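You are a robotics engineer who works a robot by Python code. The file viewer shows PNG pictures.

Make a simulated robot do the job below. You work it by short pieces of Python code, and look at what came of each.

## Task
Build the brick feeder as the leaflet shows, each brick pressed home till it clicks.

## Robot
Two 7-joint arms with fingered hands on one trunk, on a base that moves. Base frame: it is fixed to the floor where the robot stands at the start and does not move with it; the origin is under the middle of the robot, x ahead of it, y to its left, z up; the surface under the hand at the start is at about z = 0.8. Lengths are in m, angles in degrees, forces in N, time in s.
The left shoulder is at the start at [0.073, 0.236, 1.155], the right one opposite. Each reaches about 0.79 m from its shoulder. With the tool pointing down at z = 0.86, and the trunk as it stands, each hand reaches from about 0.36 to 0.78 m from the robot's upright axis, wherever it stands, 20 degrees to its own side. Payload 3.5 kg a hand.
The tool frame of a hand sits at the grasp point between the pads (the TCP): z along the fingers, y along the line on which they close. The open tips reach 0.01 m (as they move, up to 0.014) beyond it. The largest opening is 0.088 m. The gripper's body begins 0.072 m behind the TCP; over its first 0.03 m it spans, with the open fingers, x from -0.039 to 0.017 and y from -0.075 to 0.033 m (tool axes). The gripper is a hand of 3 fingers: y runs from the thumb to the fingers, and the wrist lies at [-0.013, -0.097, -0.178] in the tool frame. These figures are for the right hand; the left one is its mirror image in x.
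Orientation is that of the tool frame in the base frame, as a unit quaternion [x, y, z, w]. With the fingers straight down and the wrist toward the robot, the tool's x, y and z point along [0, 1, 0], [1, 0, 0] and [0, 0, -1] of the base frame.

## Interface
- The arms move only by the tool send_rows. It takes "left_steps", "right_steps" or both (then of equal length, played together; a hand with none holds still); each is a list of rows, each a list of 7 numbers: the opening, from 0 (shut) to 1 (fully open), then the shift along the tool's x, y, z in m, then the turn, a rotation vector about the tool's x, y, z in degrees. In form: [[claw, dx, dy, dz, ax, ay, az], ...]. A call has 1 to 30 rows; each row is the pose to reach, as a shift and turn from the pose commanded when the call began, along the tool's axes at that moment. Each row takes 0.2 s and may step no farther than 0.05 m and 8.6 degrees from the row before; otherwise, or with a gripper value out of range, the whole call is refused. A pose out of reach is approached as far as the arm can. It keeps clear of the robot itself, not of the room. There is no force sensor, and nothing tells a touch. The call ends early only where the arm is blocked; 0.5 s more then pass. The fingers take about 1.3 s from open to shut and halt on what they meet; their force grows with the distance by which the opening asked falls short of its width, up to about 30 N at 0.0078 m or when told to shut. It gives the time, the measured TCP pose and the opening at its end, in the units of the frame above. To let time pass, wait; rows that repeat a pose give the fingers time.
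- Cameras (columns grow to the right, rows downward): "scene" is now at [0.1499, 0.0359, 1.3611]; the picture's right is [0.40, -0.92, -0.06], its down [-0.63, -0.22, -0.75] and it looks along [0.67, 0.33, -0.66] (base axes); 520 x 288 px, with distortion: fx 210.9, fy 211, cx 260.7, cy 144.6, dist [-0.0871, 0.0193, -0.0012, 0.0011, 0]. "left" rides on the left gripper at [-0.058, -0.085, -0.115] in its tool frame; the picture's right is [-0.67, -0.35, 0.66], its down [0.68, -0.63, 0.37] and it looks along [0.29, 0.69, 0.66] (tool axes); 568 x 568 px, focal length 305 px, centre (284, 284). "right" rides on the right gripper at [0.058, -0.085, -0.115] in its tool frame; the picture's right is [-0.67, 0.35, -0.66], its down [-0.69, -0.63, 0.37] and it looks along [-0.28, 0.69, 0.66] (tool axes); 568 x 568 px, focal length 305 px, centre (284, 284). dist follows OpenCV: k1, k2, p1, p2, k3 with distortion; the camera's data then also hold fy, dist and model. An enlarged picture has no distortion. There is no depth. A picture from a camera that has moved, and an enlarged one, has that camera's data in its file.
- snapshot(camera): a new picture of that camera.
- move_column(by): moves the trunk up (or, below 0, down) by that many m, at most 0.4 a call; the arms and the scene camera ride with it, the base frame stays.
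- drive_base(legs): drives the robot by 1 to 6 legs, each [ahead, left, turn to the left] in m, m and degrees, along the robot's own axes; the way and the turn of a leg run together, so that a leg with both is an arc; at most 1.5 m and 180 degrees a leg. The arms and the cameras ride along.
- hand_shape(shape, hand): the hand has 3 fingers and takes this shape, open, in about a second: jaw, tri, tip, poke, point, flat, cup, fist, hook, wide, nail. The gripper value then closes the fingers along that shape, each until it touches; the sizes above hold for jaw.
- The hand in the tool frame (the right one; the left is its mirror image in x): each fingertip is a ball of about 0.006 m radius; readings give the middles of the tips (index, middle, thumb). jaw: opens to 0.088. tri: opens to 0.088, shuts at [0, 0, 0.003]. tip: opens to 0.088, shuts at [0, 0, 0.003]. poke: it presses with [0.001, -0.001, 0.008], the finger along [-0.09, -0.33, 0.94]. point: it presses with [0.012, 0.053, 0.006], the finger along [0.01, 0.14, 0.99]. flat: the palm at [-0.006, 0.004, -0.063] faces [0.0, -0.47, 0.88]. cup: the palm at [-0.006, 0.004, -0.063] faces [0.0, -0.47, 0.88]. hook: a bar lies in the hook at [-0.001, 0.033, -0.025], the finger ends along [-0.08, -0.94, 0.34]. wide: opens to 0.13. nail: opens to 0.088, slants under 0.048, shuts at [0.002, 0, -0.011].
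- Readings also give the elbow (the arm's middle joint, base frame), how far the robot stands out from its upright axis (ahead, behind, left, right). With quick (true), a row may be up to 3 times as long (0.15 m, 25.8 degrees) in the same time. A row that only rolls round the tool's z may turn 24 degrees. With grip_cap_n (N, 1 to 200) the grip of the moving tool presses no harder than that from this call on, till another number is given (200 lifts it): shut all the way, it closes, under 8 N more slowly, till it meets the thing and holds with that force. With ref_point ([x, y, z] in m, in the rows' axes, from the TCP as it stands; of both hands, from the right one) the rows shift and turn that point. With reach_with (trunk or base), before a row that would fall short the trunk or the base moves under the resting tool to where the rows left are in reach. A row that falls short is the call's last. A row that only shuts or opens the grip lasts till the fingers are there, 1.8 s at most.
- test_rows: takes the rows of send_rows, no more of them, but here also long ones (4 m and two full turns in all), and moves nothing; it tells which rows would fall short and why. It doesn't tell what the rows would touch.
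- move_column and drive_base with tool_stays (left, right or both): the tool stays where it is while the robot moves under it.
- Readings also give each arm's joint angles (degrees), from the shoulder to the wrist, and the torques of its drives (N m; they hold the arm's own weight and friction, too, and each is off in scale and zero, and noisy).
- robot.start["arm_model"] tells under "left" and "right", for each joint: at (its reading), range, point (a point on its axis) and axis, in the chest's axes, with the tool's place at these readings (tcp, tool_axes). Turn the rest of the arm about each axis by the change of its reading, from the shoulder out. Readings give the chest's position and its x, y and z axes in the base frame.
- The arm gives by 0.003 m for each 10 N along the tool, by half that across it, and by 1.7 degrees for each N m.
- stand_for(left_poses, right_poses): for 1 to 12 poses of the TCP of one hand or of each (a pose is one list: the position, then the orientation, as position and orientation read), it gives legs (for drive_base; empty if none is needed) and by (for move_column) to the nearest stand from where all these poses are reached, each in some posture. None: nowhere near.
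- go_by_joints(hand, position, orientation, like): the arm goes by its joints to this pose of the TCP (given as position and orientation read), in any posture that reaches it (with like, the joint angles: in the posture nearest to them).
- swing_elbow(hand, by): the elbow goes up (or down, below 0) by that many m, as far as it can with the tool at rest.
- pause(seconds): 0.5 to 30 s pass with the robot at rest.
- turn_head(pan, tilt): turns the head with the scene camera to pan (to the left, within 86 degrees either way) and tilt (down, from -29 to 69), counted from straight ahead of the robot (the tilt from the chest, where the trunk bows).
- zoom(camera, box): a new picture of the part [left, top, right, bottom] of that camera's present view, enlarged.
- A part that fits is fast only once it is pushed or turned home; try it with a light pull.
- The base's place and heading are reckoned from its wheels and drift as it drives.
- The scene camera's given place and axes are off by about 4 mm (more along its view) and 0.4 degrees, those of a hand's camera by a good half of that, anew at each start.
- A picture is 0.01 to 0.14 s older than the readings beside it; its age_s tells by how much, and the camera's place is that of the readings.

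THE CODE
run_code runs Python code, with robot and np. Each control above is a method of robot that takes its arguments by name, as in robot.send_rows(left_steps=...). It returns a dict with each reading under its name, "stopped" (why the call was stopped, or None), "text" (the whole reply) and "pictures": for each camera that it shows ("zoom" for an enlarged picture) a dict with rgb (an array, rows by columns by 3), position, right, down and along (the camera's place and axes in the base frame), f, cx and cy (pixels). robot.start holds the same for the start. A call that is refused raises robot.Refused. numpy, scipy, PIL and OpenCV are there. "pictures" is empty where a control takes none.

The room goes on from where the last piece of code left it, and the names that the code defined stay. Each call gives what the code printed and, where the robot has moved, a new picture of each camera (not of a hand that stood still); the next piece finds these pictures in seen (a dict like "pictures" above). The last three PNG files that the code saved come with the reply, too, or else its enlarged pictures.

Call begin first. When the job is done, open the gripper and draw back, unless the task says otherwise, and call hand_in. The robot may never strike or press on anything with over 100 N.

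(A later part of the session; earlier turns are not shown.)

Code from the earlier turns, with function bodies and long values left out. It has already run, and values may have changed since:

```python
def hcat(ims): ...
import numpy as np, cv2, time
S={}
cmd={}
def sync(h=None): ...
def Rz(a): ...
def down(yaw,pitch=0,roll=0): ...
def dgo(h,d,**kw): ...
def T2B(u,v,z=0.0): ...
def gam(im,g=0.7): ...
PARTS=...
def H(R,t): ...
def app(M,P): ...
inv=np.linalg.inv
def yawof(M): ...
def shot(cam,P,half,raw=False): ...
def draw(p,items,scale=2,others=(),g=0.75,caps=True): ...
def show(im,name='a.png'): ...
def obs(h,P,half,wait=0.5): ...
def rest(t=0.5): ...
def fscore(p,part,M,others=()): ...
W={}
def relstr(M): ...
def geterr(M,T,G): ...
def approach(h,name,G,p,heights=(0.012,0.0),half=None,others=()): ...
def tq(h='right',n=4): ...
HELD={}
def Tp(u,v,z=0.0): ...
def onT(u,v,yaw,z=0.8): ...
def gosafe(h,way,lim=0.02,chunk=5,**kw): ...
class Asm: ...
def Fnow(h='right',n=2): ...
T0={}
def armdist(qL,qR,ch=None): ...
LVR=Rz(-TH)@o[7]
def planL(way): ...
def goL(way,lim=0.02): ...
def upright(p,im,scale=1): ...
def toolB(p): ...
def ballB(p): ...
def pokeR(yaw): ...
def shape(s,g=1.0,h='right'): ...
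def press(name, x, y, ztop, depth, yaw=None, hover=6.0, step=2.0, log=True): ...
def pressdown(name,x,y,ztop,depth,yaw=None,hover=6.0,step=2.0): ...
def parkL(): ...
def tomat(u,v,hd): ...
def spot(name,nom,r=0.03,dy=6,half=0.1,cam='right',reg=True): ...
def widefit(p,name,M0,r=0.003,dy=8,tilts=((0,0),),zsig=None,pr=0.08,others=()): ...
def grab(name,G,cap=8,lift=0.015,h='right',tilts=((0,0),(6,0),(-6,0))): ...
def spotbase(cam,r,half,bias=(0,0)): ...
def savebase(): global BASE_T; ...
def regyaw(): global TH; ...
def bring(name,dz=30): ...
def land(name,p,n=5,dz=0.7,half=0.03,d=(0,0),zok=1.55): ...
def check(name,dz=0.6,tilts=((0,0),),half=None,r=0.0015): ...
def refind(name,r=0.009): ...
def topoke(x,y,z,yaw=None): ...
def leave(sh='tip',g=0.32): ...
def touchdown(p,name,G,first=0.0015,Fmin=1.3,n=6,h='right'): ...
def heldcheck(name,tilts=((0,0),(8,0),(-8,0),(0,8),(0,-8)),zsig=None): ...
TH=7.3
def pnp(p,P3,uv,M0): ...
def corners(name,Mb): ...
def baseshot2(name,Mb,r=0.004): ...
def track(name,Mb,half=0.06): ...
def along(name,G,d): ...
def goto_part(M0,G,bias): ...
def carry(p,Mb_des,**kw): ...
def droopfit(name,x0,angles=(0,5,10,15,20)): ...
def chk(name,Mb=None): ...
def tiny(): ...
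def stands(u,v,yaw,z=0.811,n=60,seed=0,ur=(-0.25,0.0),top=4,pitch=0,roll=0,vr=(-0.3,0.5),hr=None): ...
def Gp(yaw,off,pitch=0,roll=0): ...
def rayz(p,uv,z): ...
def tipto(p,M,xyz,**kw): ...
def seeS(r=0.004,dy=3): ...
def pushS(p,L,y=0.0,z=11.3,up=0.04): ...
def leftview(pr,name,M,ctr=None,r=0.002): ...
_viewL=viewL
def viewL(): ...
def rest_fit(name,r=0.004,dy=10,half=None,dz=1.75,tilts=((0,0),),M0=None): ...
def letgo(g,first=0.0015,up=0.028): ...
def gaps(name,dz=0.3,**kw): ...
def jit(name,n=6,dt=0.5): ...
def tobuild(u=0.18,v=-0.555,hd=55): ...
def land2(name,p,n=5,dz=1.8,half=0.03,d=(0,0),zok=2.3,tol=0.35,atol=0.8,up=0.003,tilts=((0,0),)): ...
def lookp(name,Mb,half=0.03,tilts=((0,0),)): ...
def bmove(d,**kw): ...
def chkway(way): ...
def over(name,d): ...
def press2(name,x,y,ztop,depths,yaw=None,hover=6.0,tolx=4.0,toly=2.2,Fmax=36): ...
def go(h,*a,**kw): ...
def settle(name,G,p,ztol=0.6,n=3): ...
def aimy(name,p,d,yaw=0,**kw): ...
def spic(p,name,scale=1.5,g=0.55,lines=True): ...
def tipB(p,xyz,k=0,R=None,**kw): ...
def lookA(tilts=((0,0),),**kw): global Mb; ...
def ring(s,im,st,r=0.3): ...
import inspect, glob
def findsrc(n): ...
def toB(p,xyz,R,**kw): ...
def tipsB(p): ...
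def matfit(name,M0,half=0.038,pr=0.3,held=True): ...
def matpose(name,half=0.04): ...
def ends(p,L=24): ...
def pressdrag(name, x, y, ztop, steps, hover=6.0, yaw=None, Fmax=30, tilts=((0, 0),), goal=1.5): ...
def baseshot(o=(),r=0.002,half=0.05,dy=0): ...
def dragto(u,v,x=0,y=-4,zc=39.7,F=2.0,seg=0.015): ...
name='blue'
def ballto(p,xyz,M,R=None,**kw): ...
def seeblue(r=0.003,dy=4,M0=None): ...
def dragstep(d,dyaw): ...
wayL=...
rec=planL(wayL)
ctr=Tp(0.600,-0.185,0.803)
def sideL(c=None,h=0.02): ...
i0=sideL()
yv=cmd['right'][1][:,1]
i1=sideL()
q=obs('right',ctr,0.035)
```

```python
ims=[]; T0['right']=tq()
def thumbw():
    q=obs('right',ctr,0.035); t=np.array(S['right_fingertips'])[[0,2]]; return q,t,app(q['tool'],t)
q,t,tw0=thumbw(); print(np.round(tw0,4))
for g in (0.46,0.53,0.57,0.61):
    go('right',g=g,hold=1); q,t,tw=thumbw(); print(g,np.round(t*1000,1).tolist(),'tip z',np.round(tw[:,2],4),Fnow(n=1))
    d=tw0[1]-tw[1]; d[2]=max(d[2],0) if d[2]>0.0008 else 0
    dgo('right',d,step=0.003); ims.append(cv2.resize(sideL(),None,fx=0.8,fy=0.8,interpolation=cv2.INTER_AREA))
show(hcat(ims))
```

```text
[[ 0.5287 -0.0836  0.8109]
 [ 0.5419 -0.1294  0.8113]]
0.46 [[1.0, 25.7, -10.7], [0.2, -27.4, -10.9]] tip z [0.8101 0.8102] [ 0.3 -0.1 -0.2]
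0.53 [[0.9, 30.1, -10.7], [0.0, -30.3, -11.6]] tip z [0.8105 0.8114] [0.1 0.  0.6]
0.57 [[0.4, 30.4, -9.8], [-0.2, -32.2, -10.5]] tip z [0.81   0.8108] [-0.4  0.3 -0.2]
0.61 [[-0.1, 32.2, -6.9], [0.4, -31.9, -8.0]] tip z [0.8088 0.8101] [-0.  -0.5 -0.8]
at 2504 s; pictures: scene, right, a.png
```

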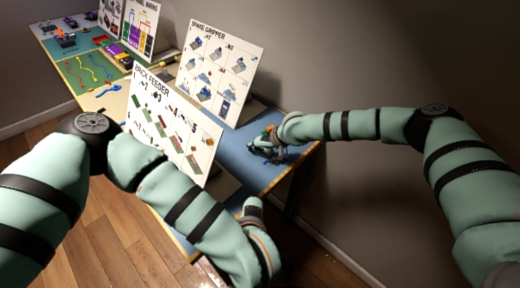

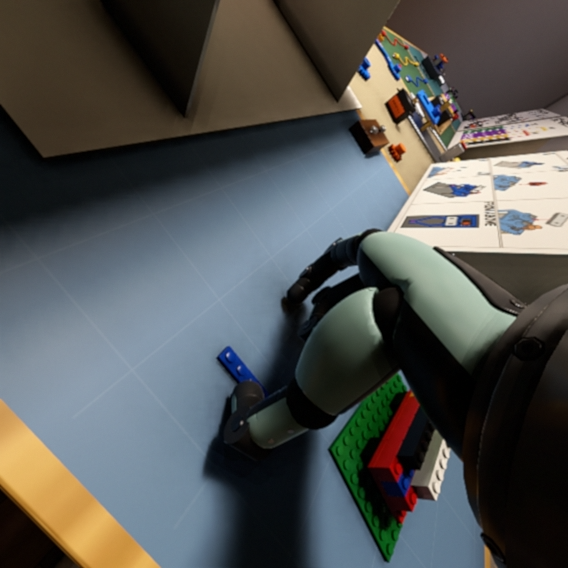

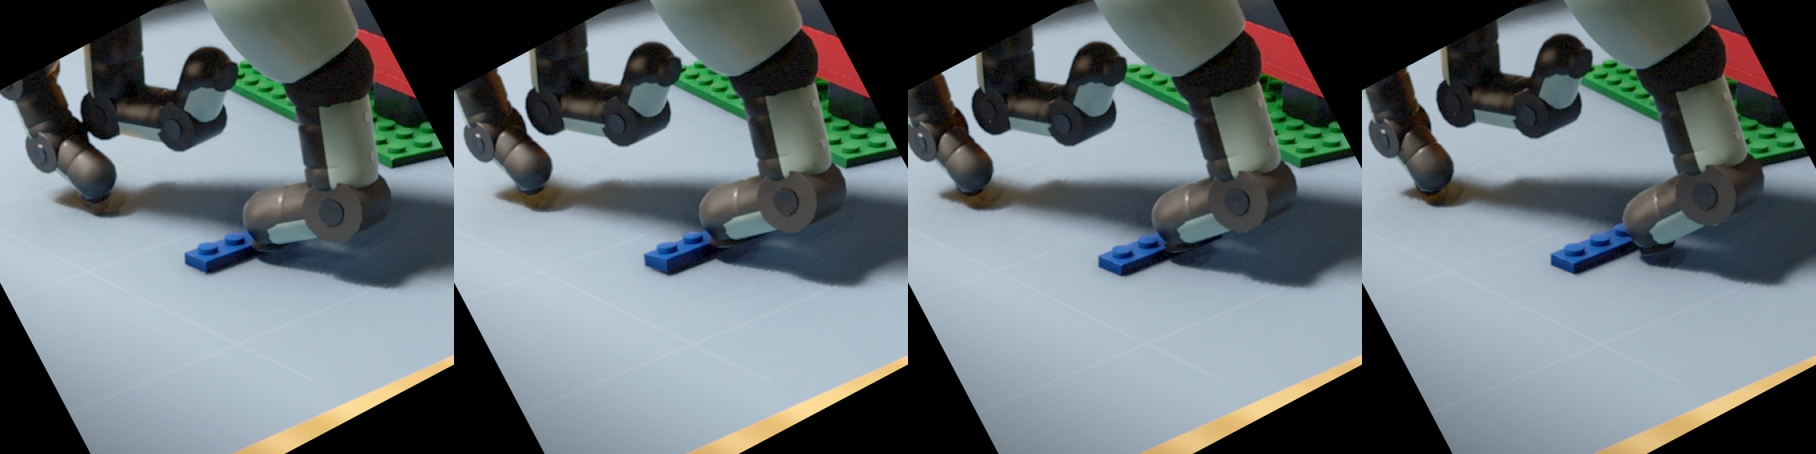

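```python
i0=sideL(); dgo('right',-yv*0.005+[0,0,0.001],step=0.002); rest(0.5); i1=sideL()
dgo('right',[0,0,0.003],step=0.002); i2=sideL(); show(hcat([i0,i1,i2]))
```

```text
at 2506 s; pictures: scene, right, a.png
```

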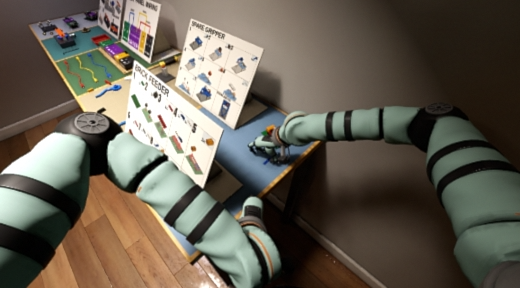

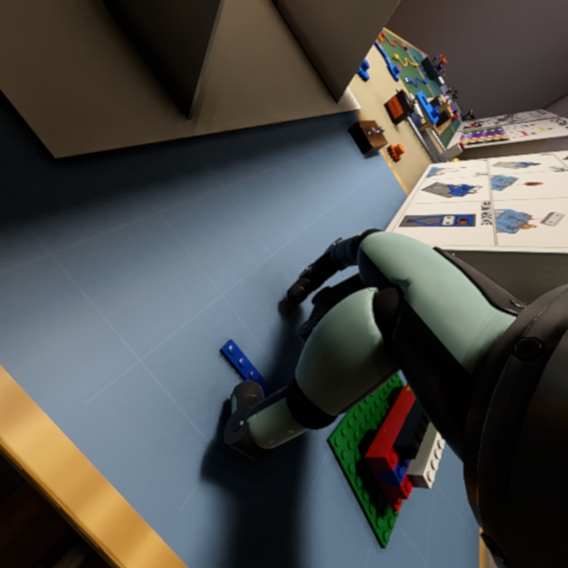

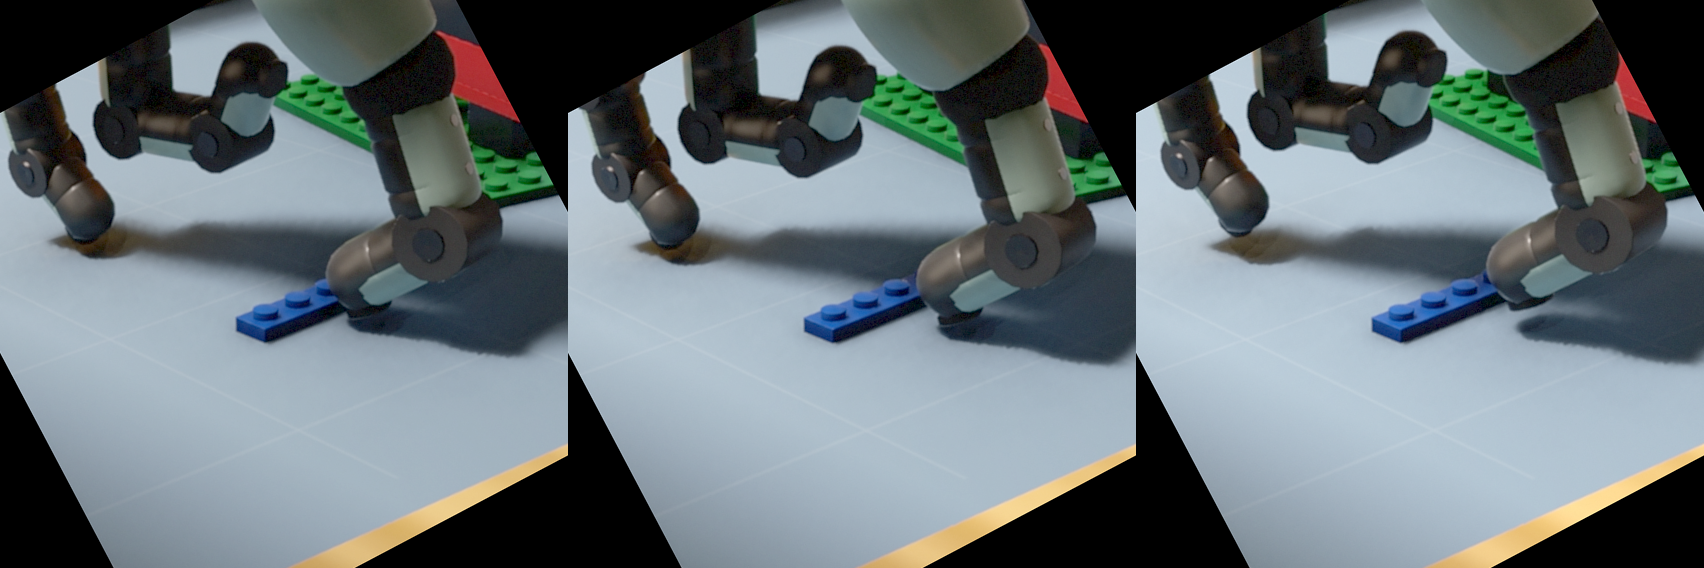

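```python
dgo('right',[0,0,0.04],step=0.01); shape('tip'); go('right',g=0.47,hold=2,grip_cap_n=5)
p=seeblue(0.012,10,onT(0.602,-0.187,11))
G=Gp(0,(0,0,0.0085),-0.5,11); Td=W[name]@G
way=[(Td[:3,3]+[0,0,0.05],Td[:3,:3]),(Td[:3,3]+[0,0,0.025],None)]
m=chkway(way+[(Td[:3,3],None)])
```

```text
T(0.5992 -0.1911 0.8000) yawT 3.93 pitch 0.00 roll 0.00 sc 0.86 ball [-6.2 44.1 42.3]
armdist 0.012 margin 10 [  56.   31.  -59.   90.   59. -120.  158.]
plan q [  56.   31.  -59.   90.   59. -120.  158.] err 0.0 {'BF': (0.028, 'wrist'), 'SG': (0.125, 'fing'), 'wall': (0.073, 'upper')}
at 2511 s; pictures: scene, right, 4779_zoom.png
```

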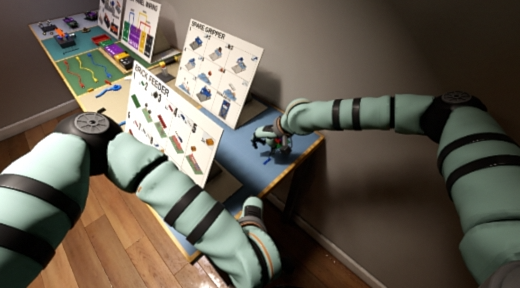

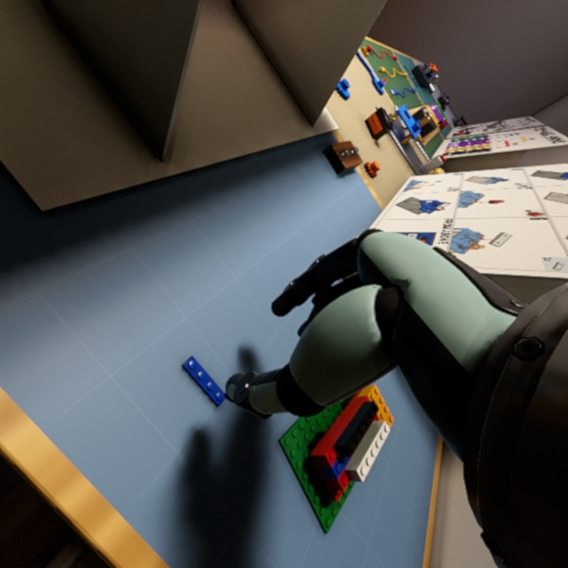

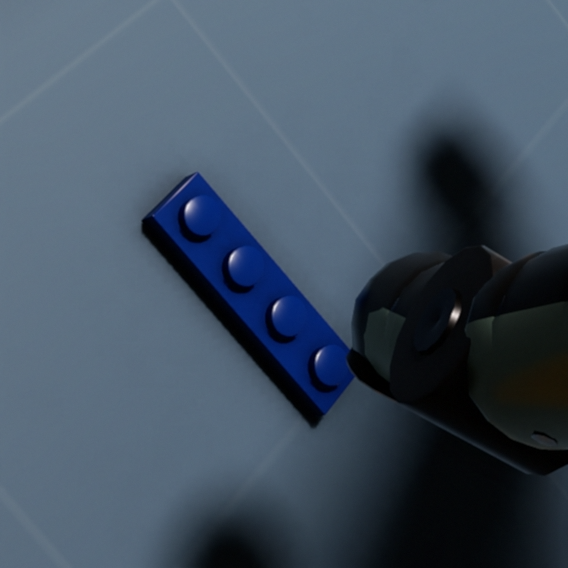

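```python
go('right',g=0.22,hold=1)
G=Gp(90,(0,0,0.0085),-1.5,0); Td=W[name]@G
way=[(Td[:3,3]+[0,0,0.025],Td[:3,:3])]; m=chkway(way+[(Td[:3,3],None)])
if m>0.025 and gosafe('right',way):
    p=seeblue(); p=approach('right',name,G,p,(0.012,0.005)); ok=touchdown(p,name,G,first=0.002,Fmin=1.2); p=seeblue(0.002,2)
    print(relstr(geterr(W[name],p['tool'],G)),np.round(app(inv(W[name])@p['tool'],p['tips'][[0,2]])*1000,1).tolist())
    show(hcat([draw(p,[(PARTS[name],W[name])],1,g=0.55),sideL(W[name][:3,3])]))
```

```text
armdist 0.059 margin 48 [ 72.  53. -86.  93.  64. -36.  46.]
plan q [ 72.  53. -86.  93.  64. -36.  46.] err 0.0 {'SG': (0.144, 'palm'), 'wall': (0.069, 'upper')}
plan q [ 75.  55. -86.  96.  67. -39.  46.] err 0.0 {'SG': (0.148, 'palm'), 'wall': (0.069, 'upper')}
arrived q [77.7, 55.9, -89.8, 97.0, 64.9, -36.4, 49.7] {'wall': (0.068, 'upper')}
   T(0.6006 -0.1919 0.8000) yawT 3.55 pitch 0.00 roll 0.00 sc 0.89 ball [-1.3 15.4 30.6]
blue T(0.5998 -0.1910 0.8000) yawT 3.66 pitch 0.00 roll 0.00 {'n': 102, 'inl': 81, 'rms': 0.66, 'sig': array([0.11, 0.28, 0.38, 0.39])} [0.88, 0.88, 0.88]
  dz 0.012 err mm [-0.18  0.46 12.35] deg [-0.18  0.49 -0.09] {'SG': (0.148, 'palm'), 'wall': (0.07, 'upper')}
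blue T(0.6002 -0.1922 0.8000) yawT 3.59 pitch 0.00 roll 0.00 {'n': 113, 'inl': 99, 'rms': 0.81, 'sig': array([0.11, 0.29, 0.37, 0.31])} [0.89, 0.89, 0.89]
  dz 0.005 err mm [0.19 0.15 4.79] deg [-0.08 -0.32  0.37] {'SG': (0.148, 'palm'), 'wall': (0.071, 'upper')}
   z 0.8103 cmd 0.8105 [-0.3 -0.5  0.3] [0.0, 0.0162, 0.0032] [-0.0002, -0.0167, 0.0026]
   z 0.8098 cmd 0.8093 [ 0.3  0.1 -1.7] [0.0, 0.0162, 0.0032] [0.0004, -0.0161, 0.0027]
   T(0.6001 -0.1915 0.8000) yawT 3.66 pitch 0.00 roll 0.00 sc 0.91 ball [ 0.5 16.7  7.7]
mm [0.51 0.38 1.94] deg [ 0.28  0.12 -0.13] [[0.5, 16.7, 7.7], [1.3, -15.4, 7.1]]
at 2522 s; pictures: scene, right, a.png
```

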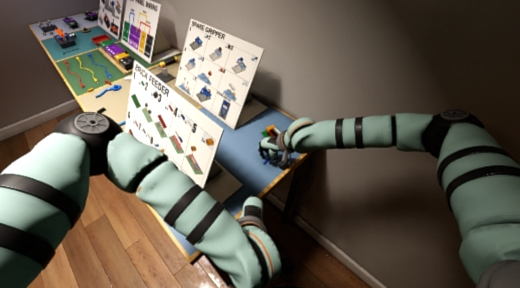

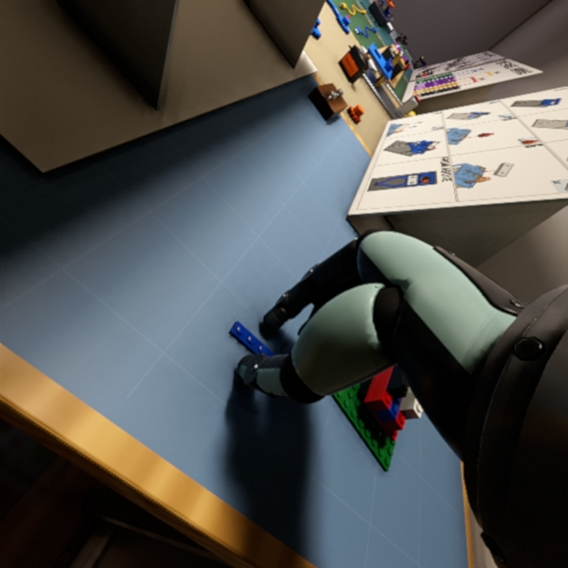

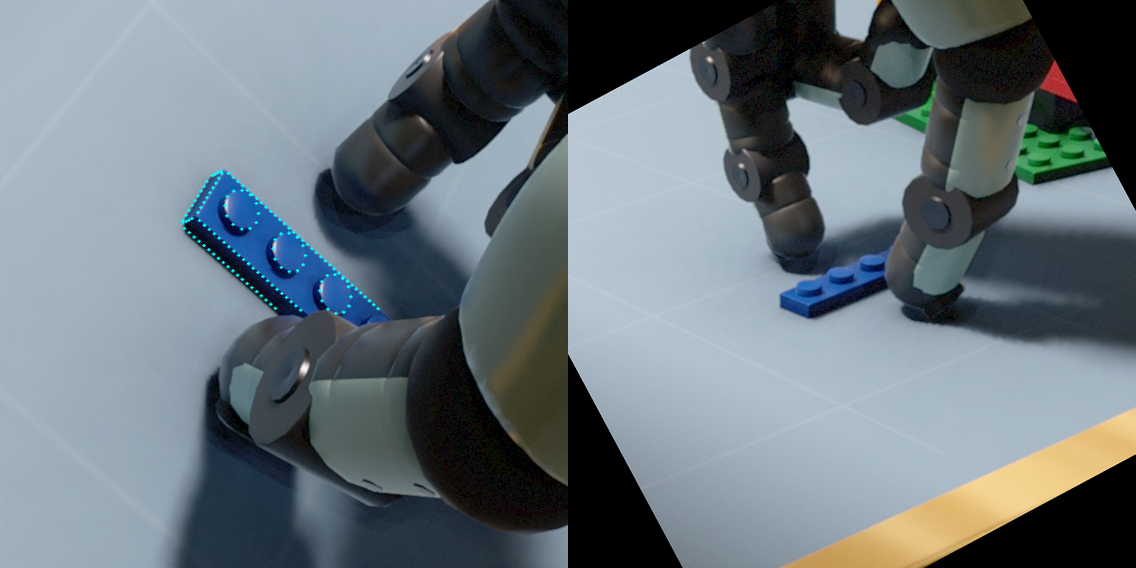

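```python
dgo('right',[0,0,-0.001]); go('right',g=0.0,hold=2,grip_cap_n=3); print(S['right_grip_width'],Fnow(n=2))
p=seeblue(0.003,5); print(np.round(app(inv(W[name])@p['tool'],p['tips'][[0,2]])*1000,1).tolist())
show(hcat([draw(p,[(PARTS[name],W[name])],1,g=0.55),sideL(W[name][:3,3])]))
```

```text
0.0 [-0.5  1.1 -4.3]
   T(0.5998 -0.1931 0.8000) yawT 7.29 pitch 0.00 roll 0.00 sc 0.92 ball [-2.5 -0.4  9.5]
[[-2.5, -0.4, 9.5], [-0.8, -4.7, 7.7]]
at 2525 s; pictures: scene, right, a.png
```

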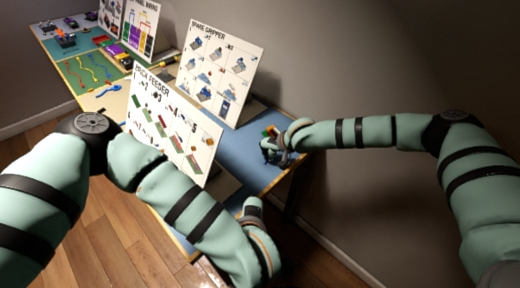

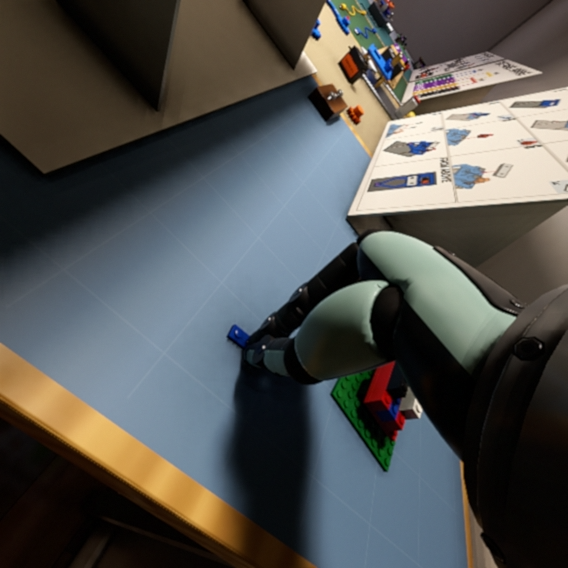

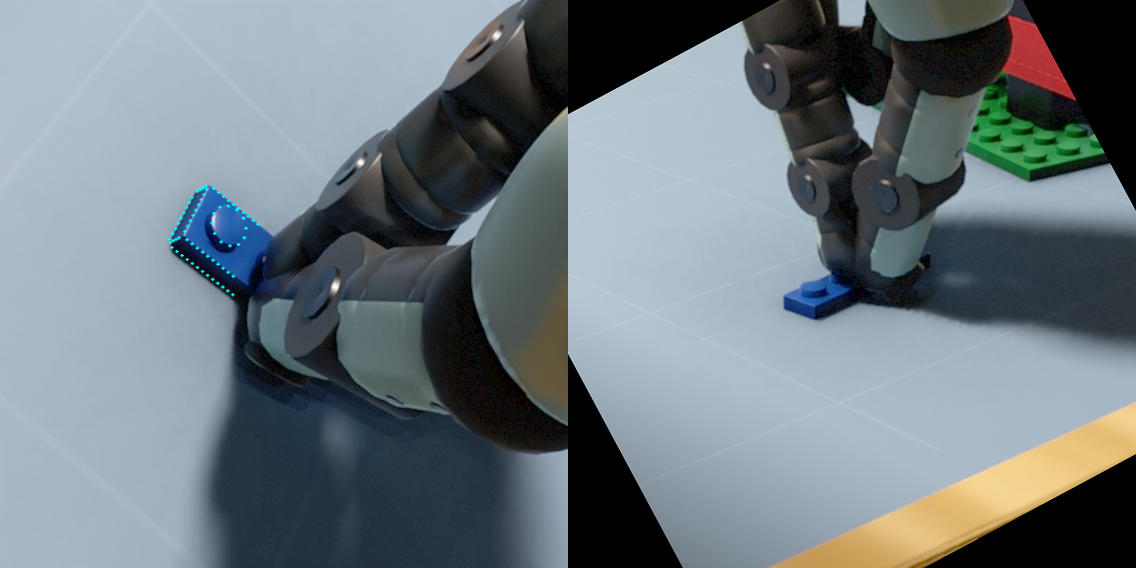

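```python
dgo('right',[0,0,0.0008]); ims=[]
def dragstep(d,dyaw):
    R=Rz(dyaw)@cmd['right'][1]; c=cmd['right'][0]+d
    go('right',c,R,step=0.004,astep=2.5); M0=H(Rz(dyaw*0.7)@W[name][:3,:3],W[name][:3,3]+d*0.9); p=seeblue(0.004,8,M0); print('     F',Fnow(n=1)); return p
for k in range(3):
    p=dragstep(T2B(0.004,0.010),6); ims.append(draw(p,[(PARTS[name],W[name])],1,g=0.55))
    if fscore(p,PARTS[name],W[name])<0.7: break
show(hcat(ims))
```

```text
T(0.6040 -0.1826 0.8000) yawT 12.81 pitch 0.00 roll 0.00 sc 0.93 ball [-2.  -1.2  9. ]
     F [ 0.7  2.6 -4.1]
   T(0.6079 -0.1721 0.8000) yawT 16.58 pitch 0.00 roll 0.00 sc 0.90 ball [-2.3 -1.8  9.8]
     F [ 0.6  2.7 -3.8]
   T(0.6122 -0.1637 0.8000) yawT 21.06 pitch 0.00 roll 0.00 sc 0.88 ball [-2.5 -0.   9.9]
     F [ 0.5  1.2 -2.3]
at 2532 s; pictures: scene, right, a.png
```

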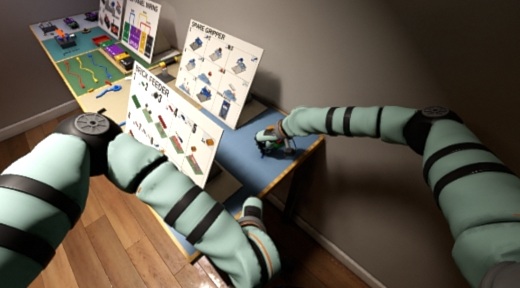

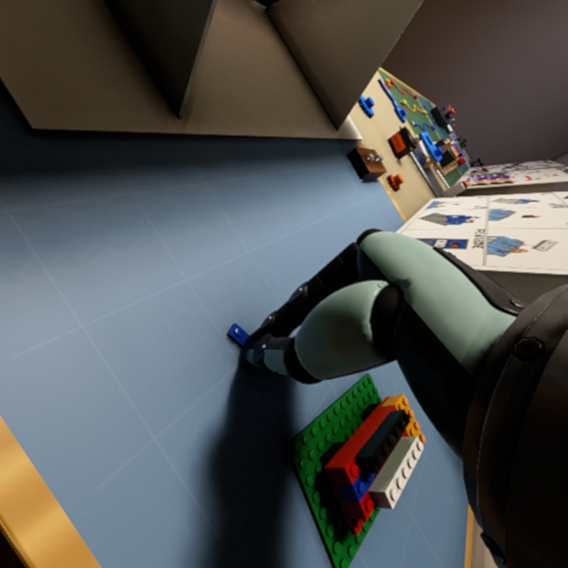

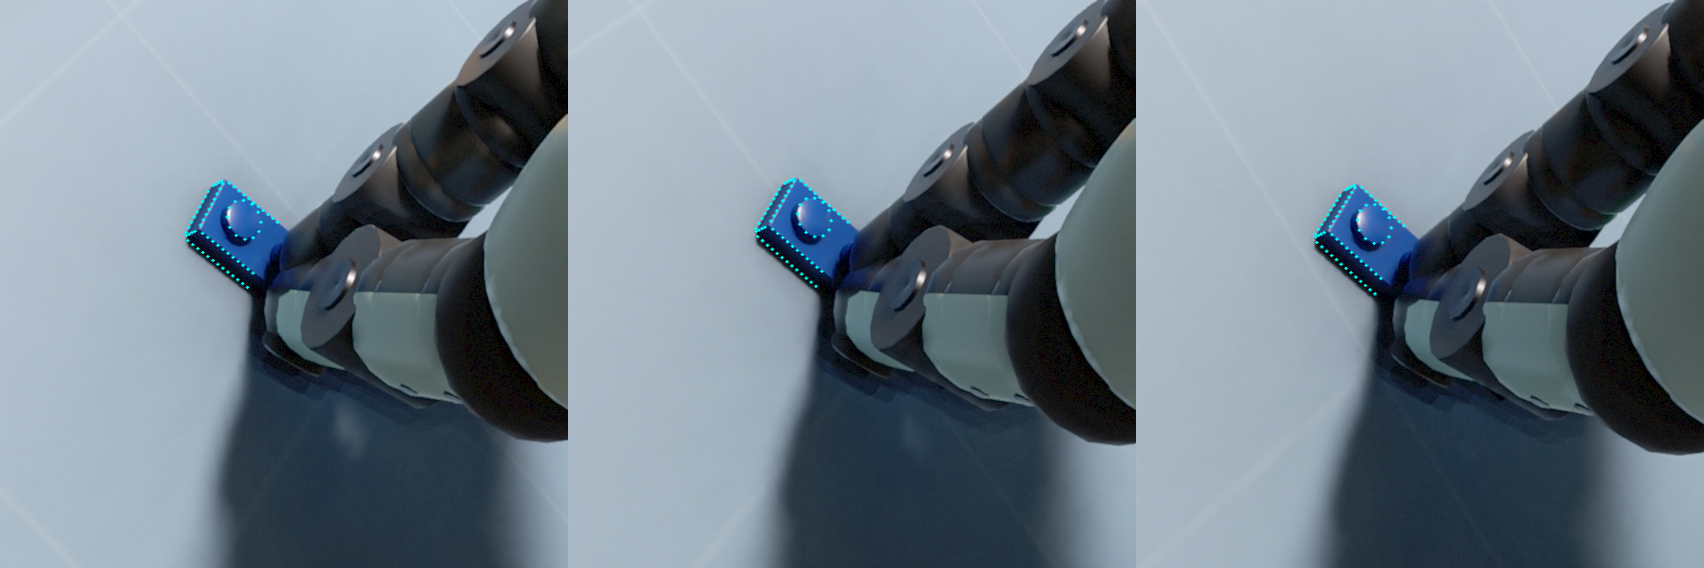

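```python
dgo('right',[0,0,0.004],step=0.001); dgo('right',[0,0,0.04],step=0.01); p=seeblue(0.004,5)
shape('nail'); go('right',g=0.45,hold=2,grip_cap_n=3)
G=Gp(0,(0,-0.002,-0.004),0,10); Td=W[name]@G
way=[(Td[:3,3]+[0,0,0.05],Td[:3,:3]),(Td[:3,3]+[0,0,0.025],None)]
m=chkway(way+[(Td[:3,3],None)])
print(np.round(app(G,np.array(S['right_fingertips'])[[0,2]])*1000,1).tolist())
```

```text
T(0.6135 -0.1627 0.8000) yawT 26.64 pitch 0.00 roll 0.00 sc 0.85 ball [-2.9  2.7 49.9]
armdist 0.038 margin 40 [ 64.  38. -72.  87.  54. -87. 131.]
plan q [ 64.  38. -72.  87.  54. -87. 131.] err 0.0 {'SG': (0.111, 'fing'), 'wall': (0.074, 'upper'), 'BF': (0.069, 'wrist')}
[[25.4, -3.5, 6.2], [-27.4, -3.6, 6.9]]
at 2540 s; pictures: scene, right, 4840_zoom.png
```

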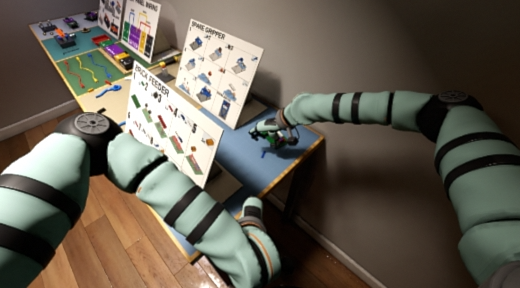

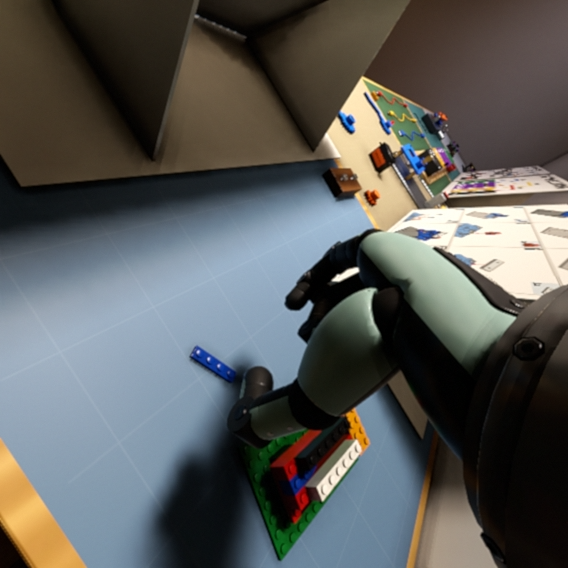

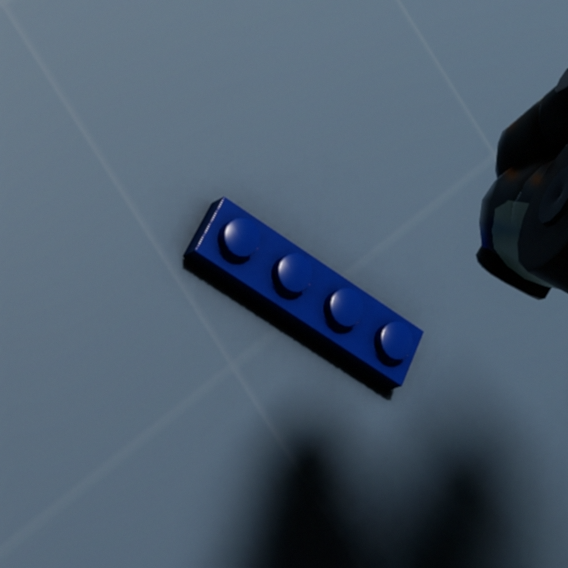

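```python
G=Gp(0,(0.0005,0.0005,-0.004),-0.3,10); Td=W[name]@G
way=[(Td[:3,3]+[0,0,0.06],Td[:3,:3]),(Td[:3,3]+[0,0,0.025],None)]
if gosafe('right',way):
    print('armdist',armdist(np.array(S['left_joint angles']),np.array(S['right_joint angles'])))
    p=seeblue(0.004,4); p=approach('right',name,G,p,(0.012,0.005)); ok=touchdown(p,name,G,first=0.002,Fmin=1.2); p=seeblue(0.002,2)
    print(relstr(geterr(W[name],p['tool'],G)),np.round(app(inv(W[name])@p['tool'],p['tips'][[0,2]])*1000,1).tolist())
    show(hcat([draw(p,[(PARTS[name],W[name])],1,g=0.55),sideL(W[name][:3,3],0.035)]))
```

```text
plan q [ 65.  39. -69.  90.  56. -92. 130.] err 0.0 {'SG': (0.11, 'fing'), 'wall': (0.074, 'upper'), 'BF': (0.064, 'wrist')}
arrived q [79.5, 42.3, -90.3, 91.3, 61.9, -81.0, 140.2] {'BF': (0.062, 'wrist'), 'SG': (0.114, 'fing'), 'wall': (0.076, 'upper')}
armdist 0.04683141873082754
   T(0.6131 -0.1621 0.8000) yawT 27.62 pitch 0.00 roll 0.00 sc 0.85 ball [25.1 -2.7 32. ]
blue T(0.6140 -0.1632 0.8000) yawT 27.60 pitch 0.00 roll 0.00 {'n': 139, 'inl': 121, 'rms': 0.49, 'sig': array([0.28, 0.06, 0.36, 0.18])} [0.83, 0.83, 0.83]
  dz 0.012 err mm [-0.15  2.08 13.93] deg [ 0.13  0.14 -0.21] {'BF': (0.08, 'wrist'), 'SG': (0.132, 'palm'), 'wall': (0.108, 'upper')}
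blue T(0.6139 -0.1623 0.7999) yawT 27.69 pitch 0.00 roll 0.00 {'n': 158, 'inl': 144, 'rms': 0.6, 'sig': array([0.25, 0.05, 0.31, 0.17])} [0.85, 0.85, 0.85]
  dz 0.005 err mm [ 0.19 -1.05  3.4 ] deg [-0.21 -0.35 -0.23] {'BF': (0.085, 'wrist'), 'SG': (0.134, 'palm'), 'wall': (0.109, 'upper')}
   z 0.7976 cmd 0.7969 [ 0.1  0.  -0.1] [0.0003, 0.0254, -0.0103] [0.0003, -0.0274, -0.011]
   z 0.7963 cmd 0.7957 [ 0.2  0.6 -0.9] [0.0003, 0.0254, -0.0103] [0.0003, -0.0274, -0.011]
   z 0.7950 cmd 0.7945 [ 0.3  0.1 -1.9] [0.0003, 0.0254, -0.0103] [0.0009, -0.0255, -0.012]
   T(0.6125 -0.1627 0.7999) yawT 27.89 pitch 0.00 roll 0.00 sc 0.85 ball [25.7 -1.3  5.7]
mm [-0.2  -0.37 -0.56] deg [-0.31  0.25  0.04] [[25.7, -1.3, 5.7], [-25.2, -1.0, 7.4]]
at 2555 s; pictures: scene, right, a.png
```

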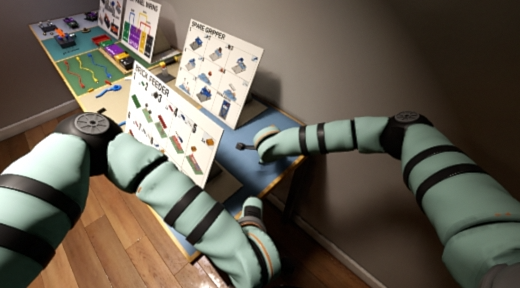

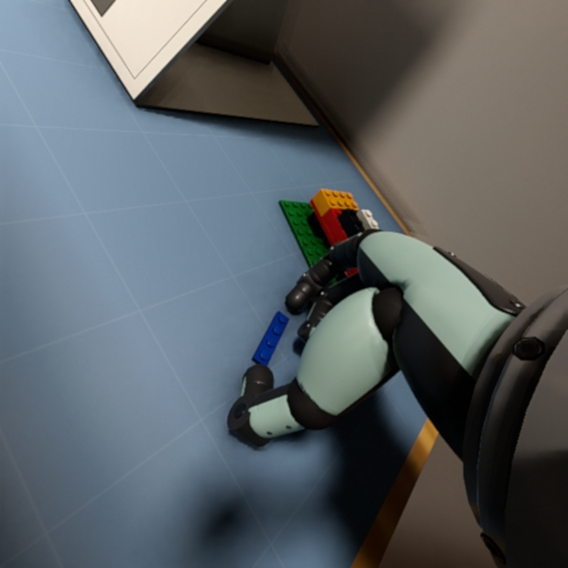

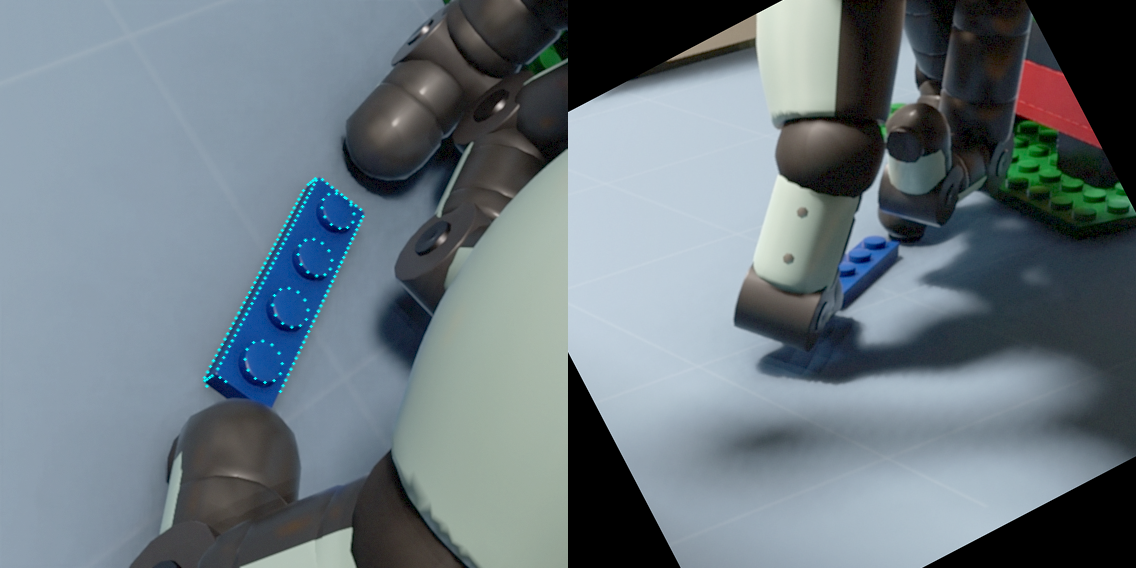

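```python
dgo('right',[0,0,0.0006])
p,s=grab(name,G,cap=2.5,lift=0.005,tilts=((0,0),))
ims=[]
for i in range(4):
    q=obs('right',W[name][:3,3],0.028); M,s=widefit(q,name,q['tool']@HELD['right'],r=0.0015,dy=3,zsig=0.002)
    print(round(s,2),relstr(G@inv(q['tool'])@M),q['w'],np.round(app(inv(M)@q['tool'],q['tips'][[0,2]])*1000,1).tolist())
    ims.append(np.vstack([cv2.resize(im,None,fx=0.8,fy=0.8,interpolation=cv2.INTER_AREA) for im in (gam(q['rgb'],0.55),sideL(W[name][:3,3],0.02))])); rest(3)
show(hcat(ims))
```

```text
closed w 0.0271 sc 0.82 mm [-0.1   0.57  0.48] deg [-0.02 -0.19  0.21] tips in part [[18.6, -0.8, 7.1], [-19.7, -0.9, 6.0]]
lifted w 0.0267 sc 0.77 mm [-0.31  0.75  0.48] deg [-3.14  0.01  0.41]
0.76 mm [ 0.23  0.45 -0.17] deg [-4.92 -0.05  0.46] 0.0267 [[19.5, -0.8, 6.7], [-20.9, -1.2, 8.1]]
0.78 mm [ 0.24  0.45 -0.2 ] deg [-4.87 -0.07  0.47] 0.0267 [[19.5, -0.8, 6.7], [-20.9, -1.2, 8.1]]
0.77 mm [ 0.25  0.46 -0.18] deg [-4.91 -0.13  0.49] 0.0267 [[19.5, -0.8, 6.6], [-20.9, -1.2, 8.1]]
0.77 mm [ 0.21  0.46 -0.16] deg [-4.87 -0.22  0.52] 0.0267 [[19.6, -0.8, 6.6], [-20.9, -1.2, 8.1]]
at 2572 s; pictures: scene, right, a.png
```

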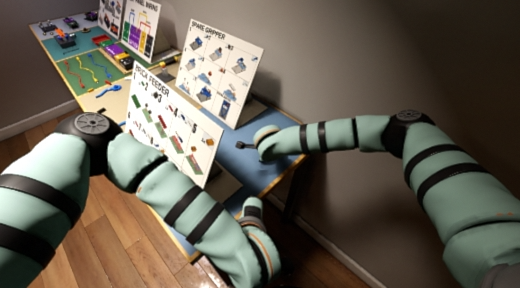

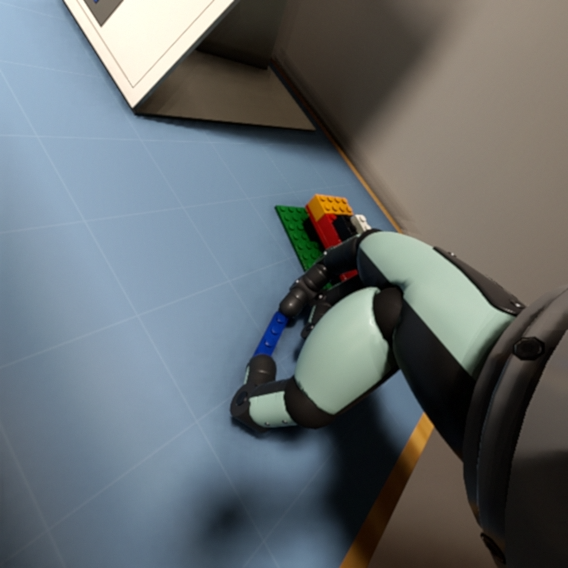

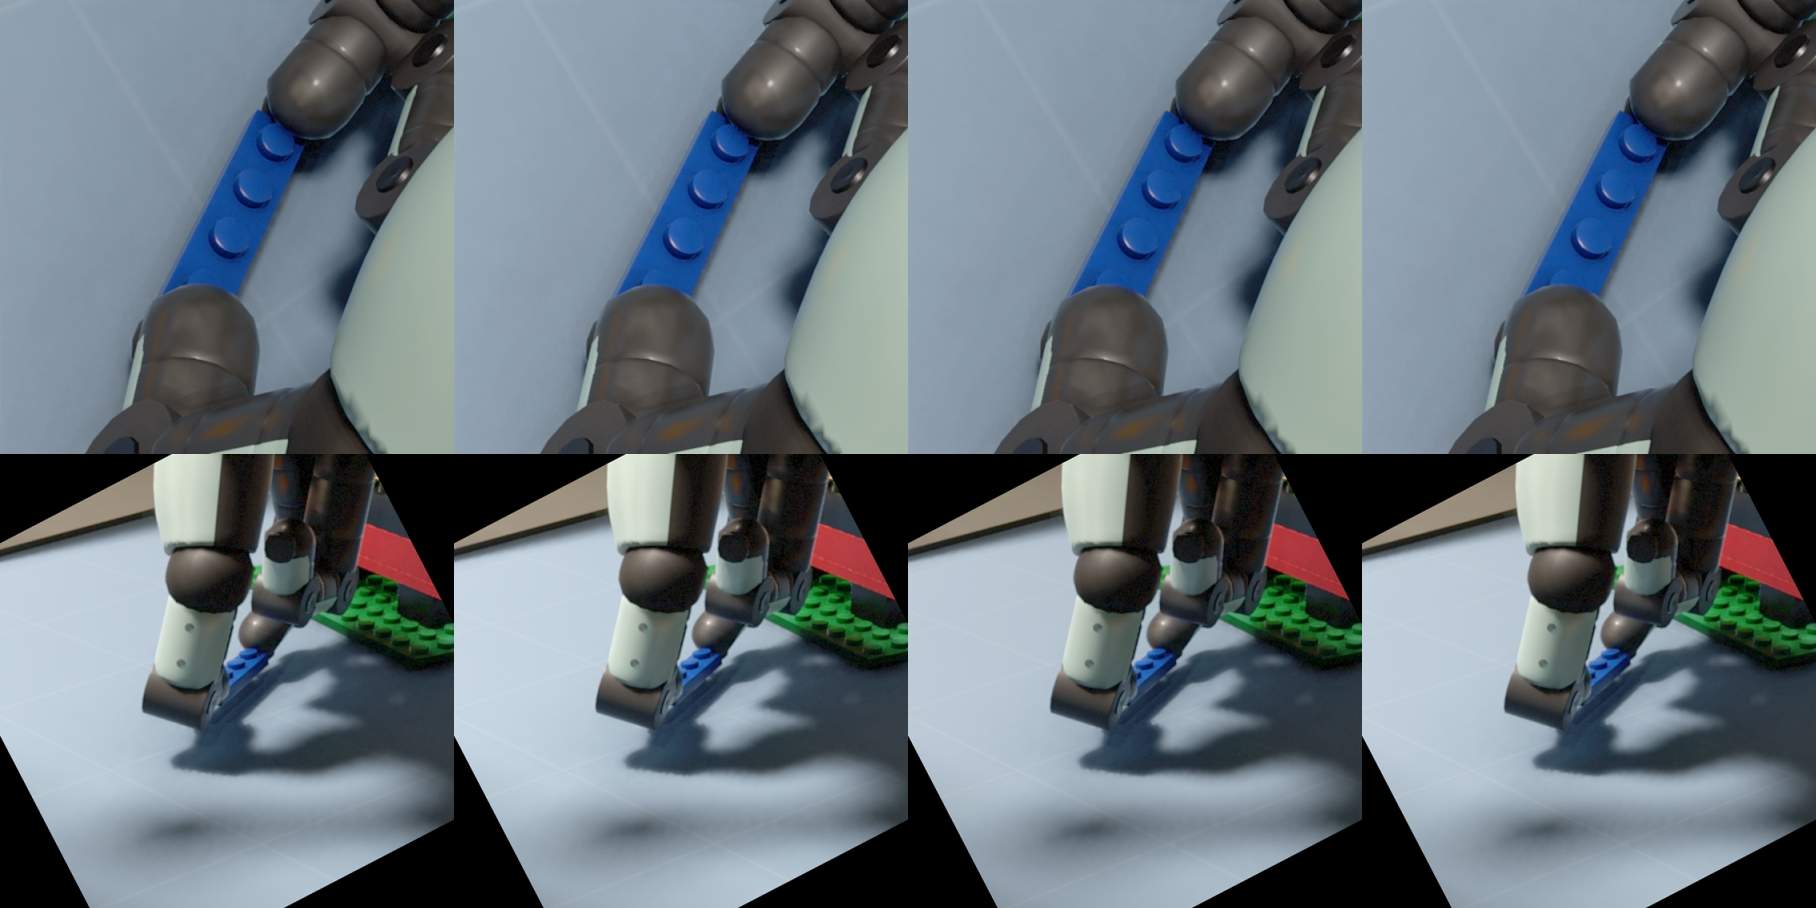

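```python
rest(15)
dgo('right',[0,0,-0.0042],step=0.002); print(Fnow(n=2),S['right_grip_width'])
go('right',g=0.43,hold=3); rest(0.5)
q=obs('right',W[name][:3,3],0.028); i1=gam(q['rgb'],0.55)
dgo('right',[0,0,0.005],step=0.002); W[name][2,3]=0.8; W[name][:3,:3]=Rz(yawof(W[name])); p=seeblue(0.003,4)
show(hcat([i1,draw(p,[(PARTS[name],W[name])],1,g=0.55),sideL(W[name][:3,3],0.02)]))
```

```text
[ 0.3  0.8 -1.1] 0.0267
   T(0.6120 -0.1615 0.8000) yawT 28.46 pitch 0.00 roll 0.00 sc 0.85 ball [25.1 -0.5 11.7]
at 2593 s; pictures: scene, right, a.png
```

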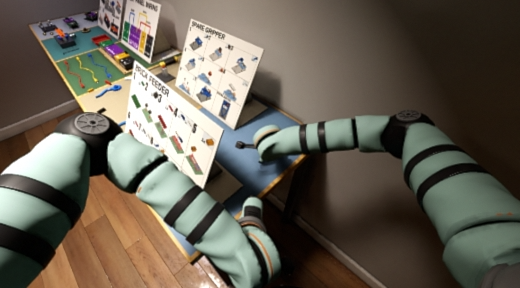

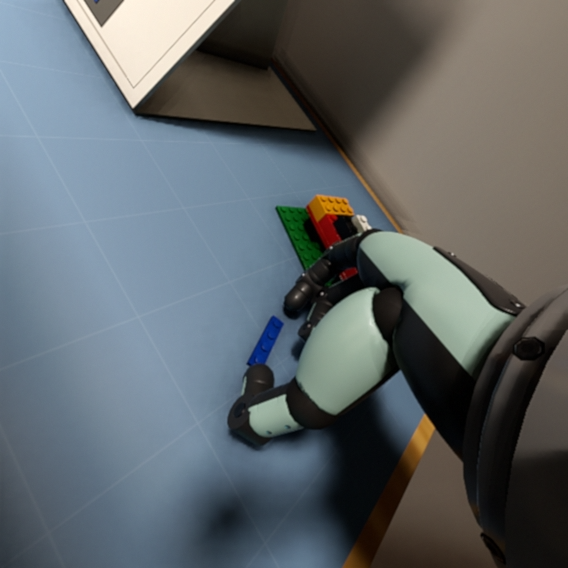

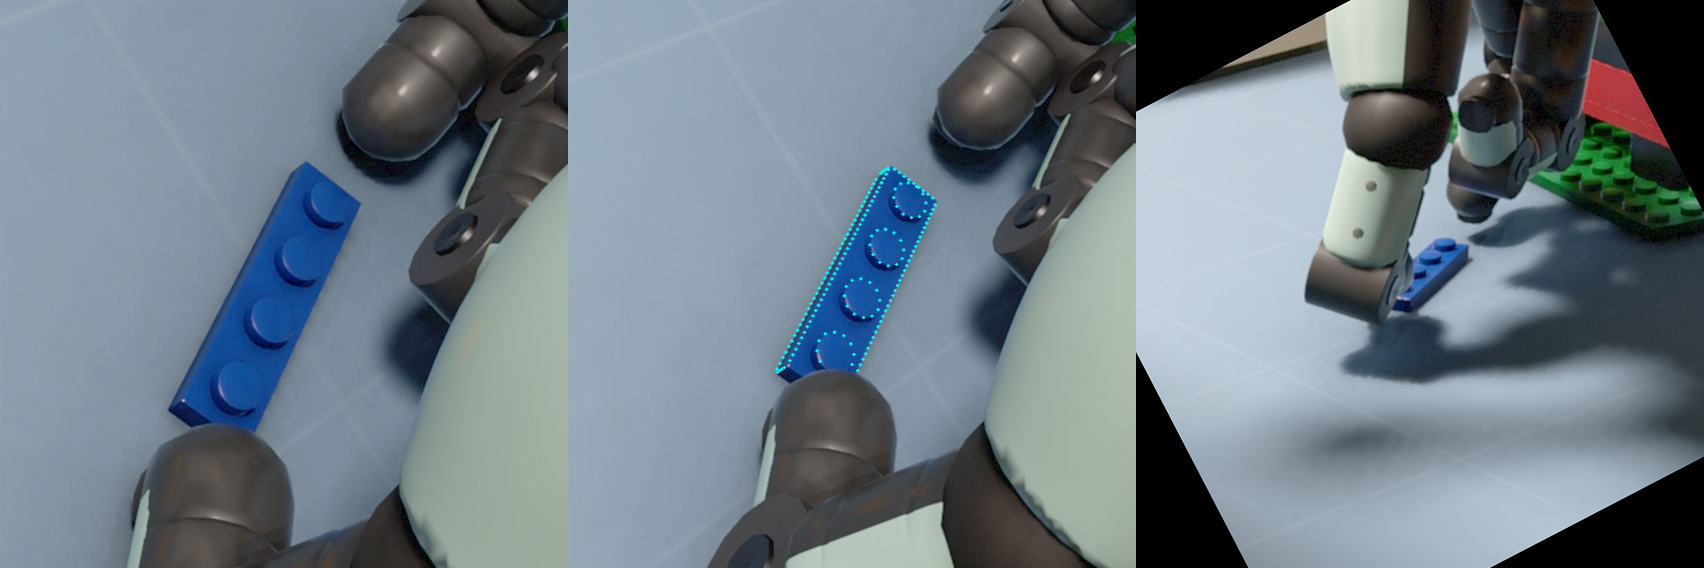

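```python
G=Gp(0,(0.0005,0.0007,-0.004),-0.8,10)
ok=touchdown(p,name,G,first=0.002,Fmin=1.2); p=seeblue(0.002,2)
print(relstr(geterr(W[name],p['tool'],G)),np.round(app(inv(W[name])@p['tool'],p['tips'][[0,2]])*1000,1).tolist())
dgo('right',[0,0,0.0006])
p,s=grab(name,G,cap=2.5,lift=0.005,tilts=((0,0),)); rest(2)
q=obs('right',W[name][:3,3],0.028); M,s=widefit(q,name,q['tool']@HELD['right'],r=0.0015,dy=3,zsig=0.002,tilts=((0,0),(-5,0),(5,0))); HELD['right']=inv(q['tool'])@M
print(round(s,2),relstr(G@HELD['right']),q['w']); show(hcat([draw(q,[(PARTS[name],M)],1,g=0.55),sideL(W[name][:3,3],0.02)]))
P,R=over(name,(0,0,20)); P0=cmd['right'][0].copy(); P0[2]=P[2]+0.005
wayB=[(P0,None),(P+[0,0,0.005],R),(P,None)]; chkway(wayB+[(P-[0,0,0.02],None)])
```

```text
z 0.7990 cmd 0.7978 [-0.2 -0.1  0.2] [0.0011, 0.0248, -0.0105] [0.001, -0.0263, -0.0116]
   z 0.7970 cmd 0.7966 [ 0.1  0.2 -0.4] [0.0011, 0.0248, -0.0105] [0.001, -0.0263, -0.0116]
   z 0.7950 cmd 0.7954 [ 0.2  0.  -0.5] [0.0011, 0.0248, -0.0105] [-0.0002, -0.0265, -0.0125]
   z 0.7961 cmd 0.7942 [ 0.1 -0.6 -2.9] [0.0011, 0.0248, -0.0105] [0.0009, -0.0251, -0.0112]
   T(0.6128 -0.1620 0.8000) yawT 28.42 pitch 0.00 roll 0.00 sc 0.84 ball [25.  -0.7  7.5]
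mm [-0.15 -0.56  0.63] deg [0.55 0.08 0.02] [[25.0, -0.7, 7.5], [-24.9, -1.0, 7.5]]
closed w 0.0258 sc 0.82 mm [-0.24  0.69 -0.88] deg [-1.18  0.79 -0.79] tips in part [[17.9, -0.5, 7.1], [-21.9, -1.5, 7.5]]
lifted w 0.0256 sc 0.78 mm [-0.91  0.98 -0.88] deg [-6.65  0.8  -1.36]
0.91 mm [-0.55  0.66 -1.11] deg [-11.32   0.07  -1.11] 0.0256
armdist 0.05 margin 15 [ 79.  26. -85.  51.  66. -83. 156.]
plan q [ 79.  26. -85.  51.  66. -83. 156.] err 0.0 {'BF': (0.069, 'wrist'), 'SG': (0.07, 'cam'), 'wall': (0.07, 'palm')}
at 2607 s; pictures: scene, right, a.png
```

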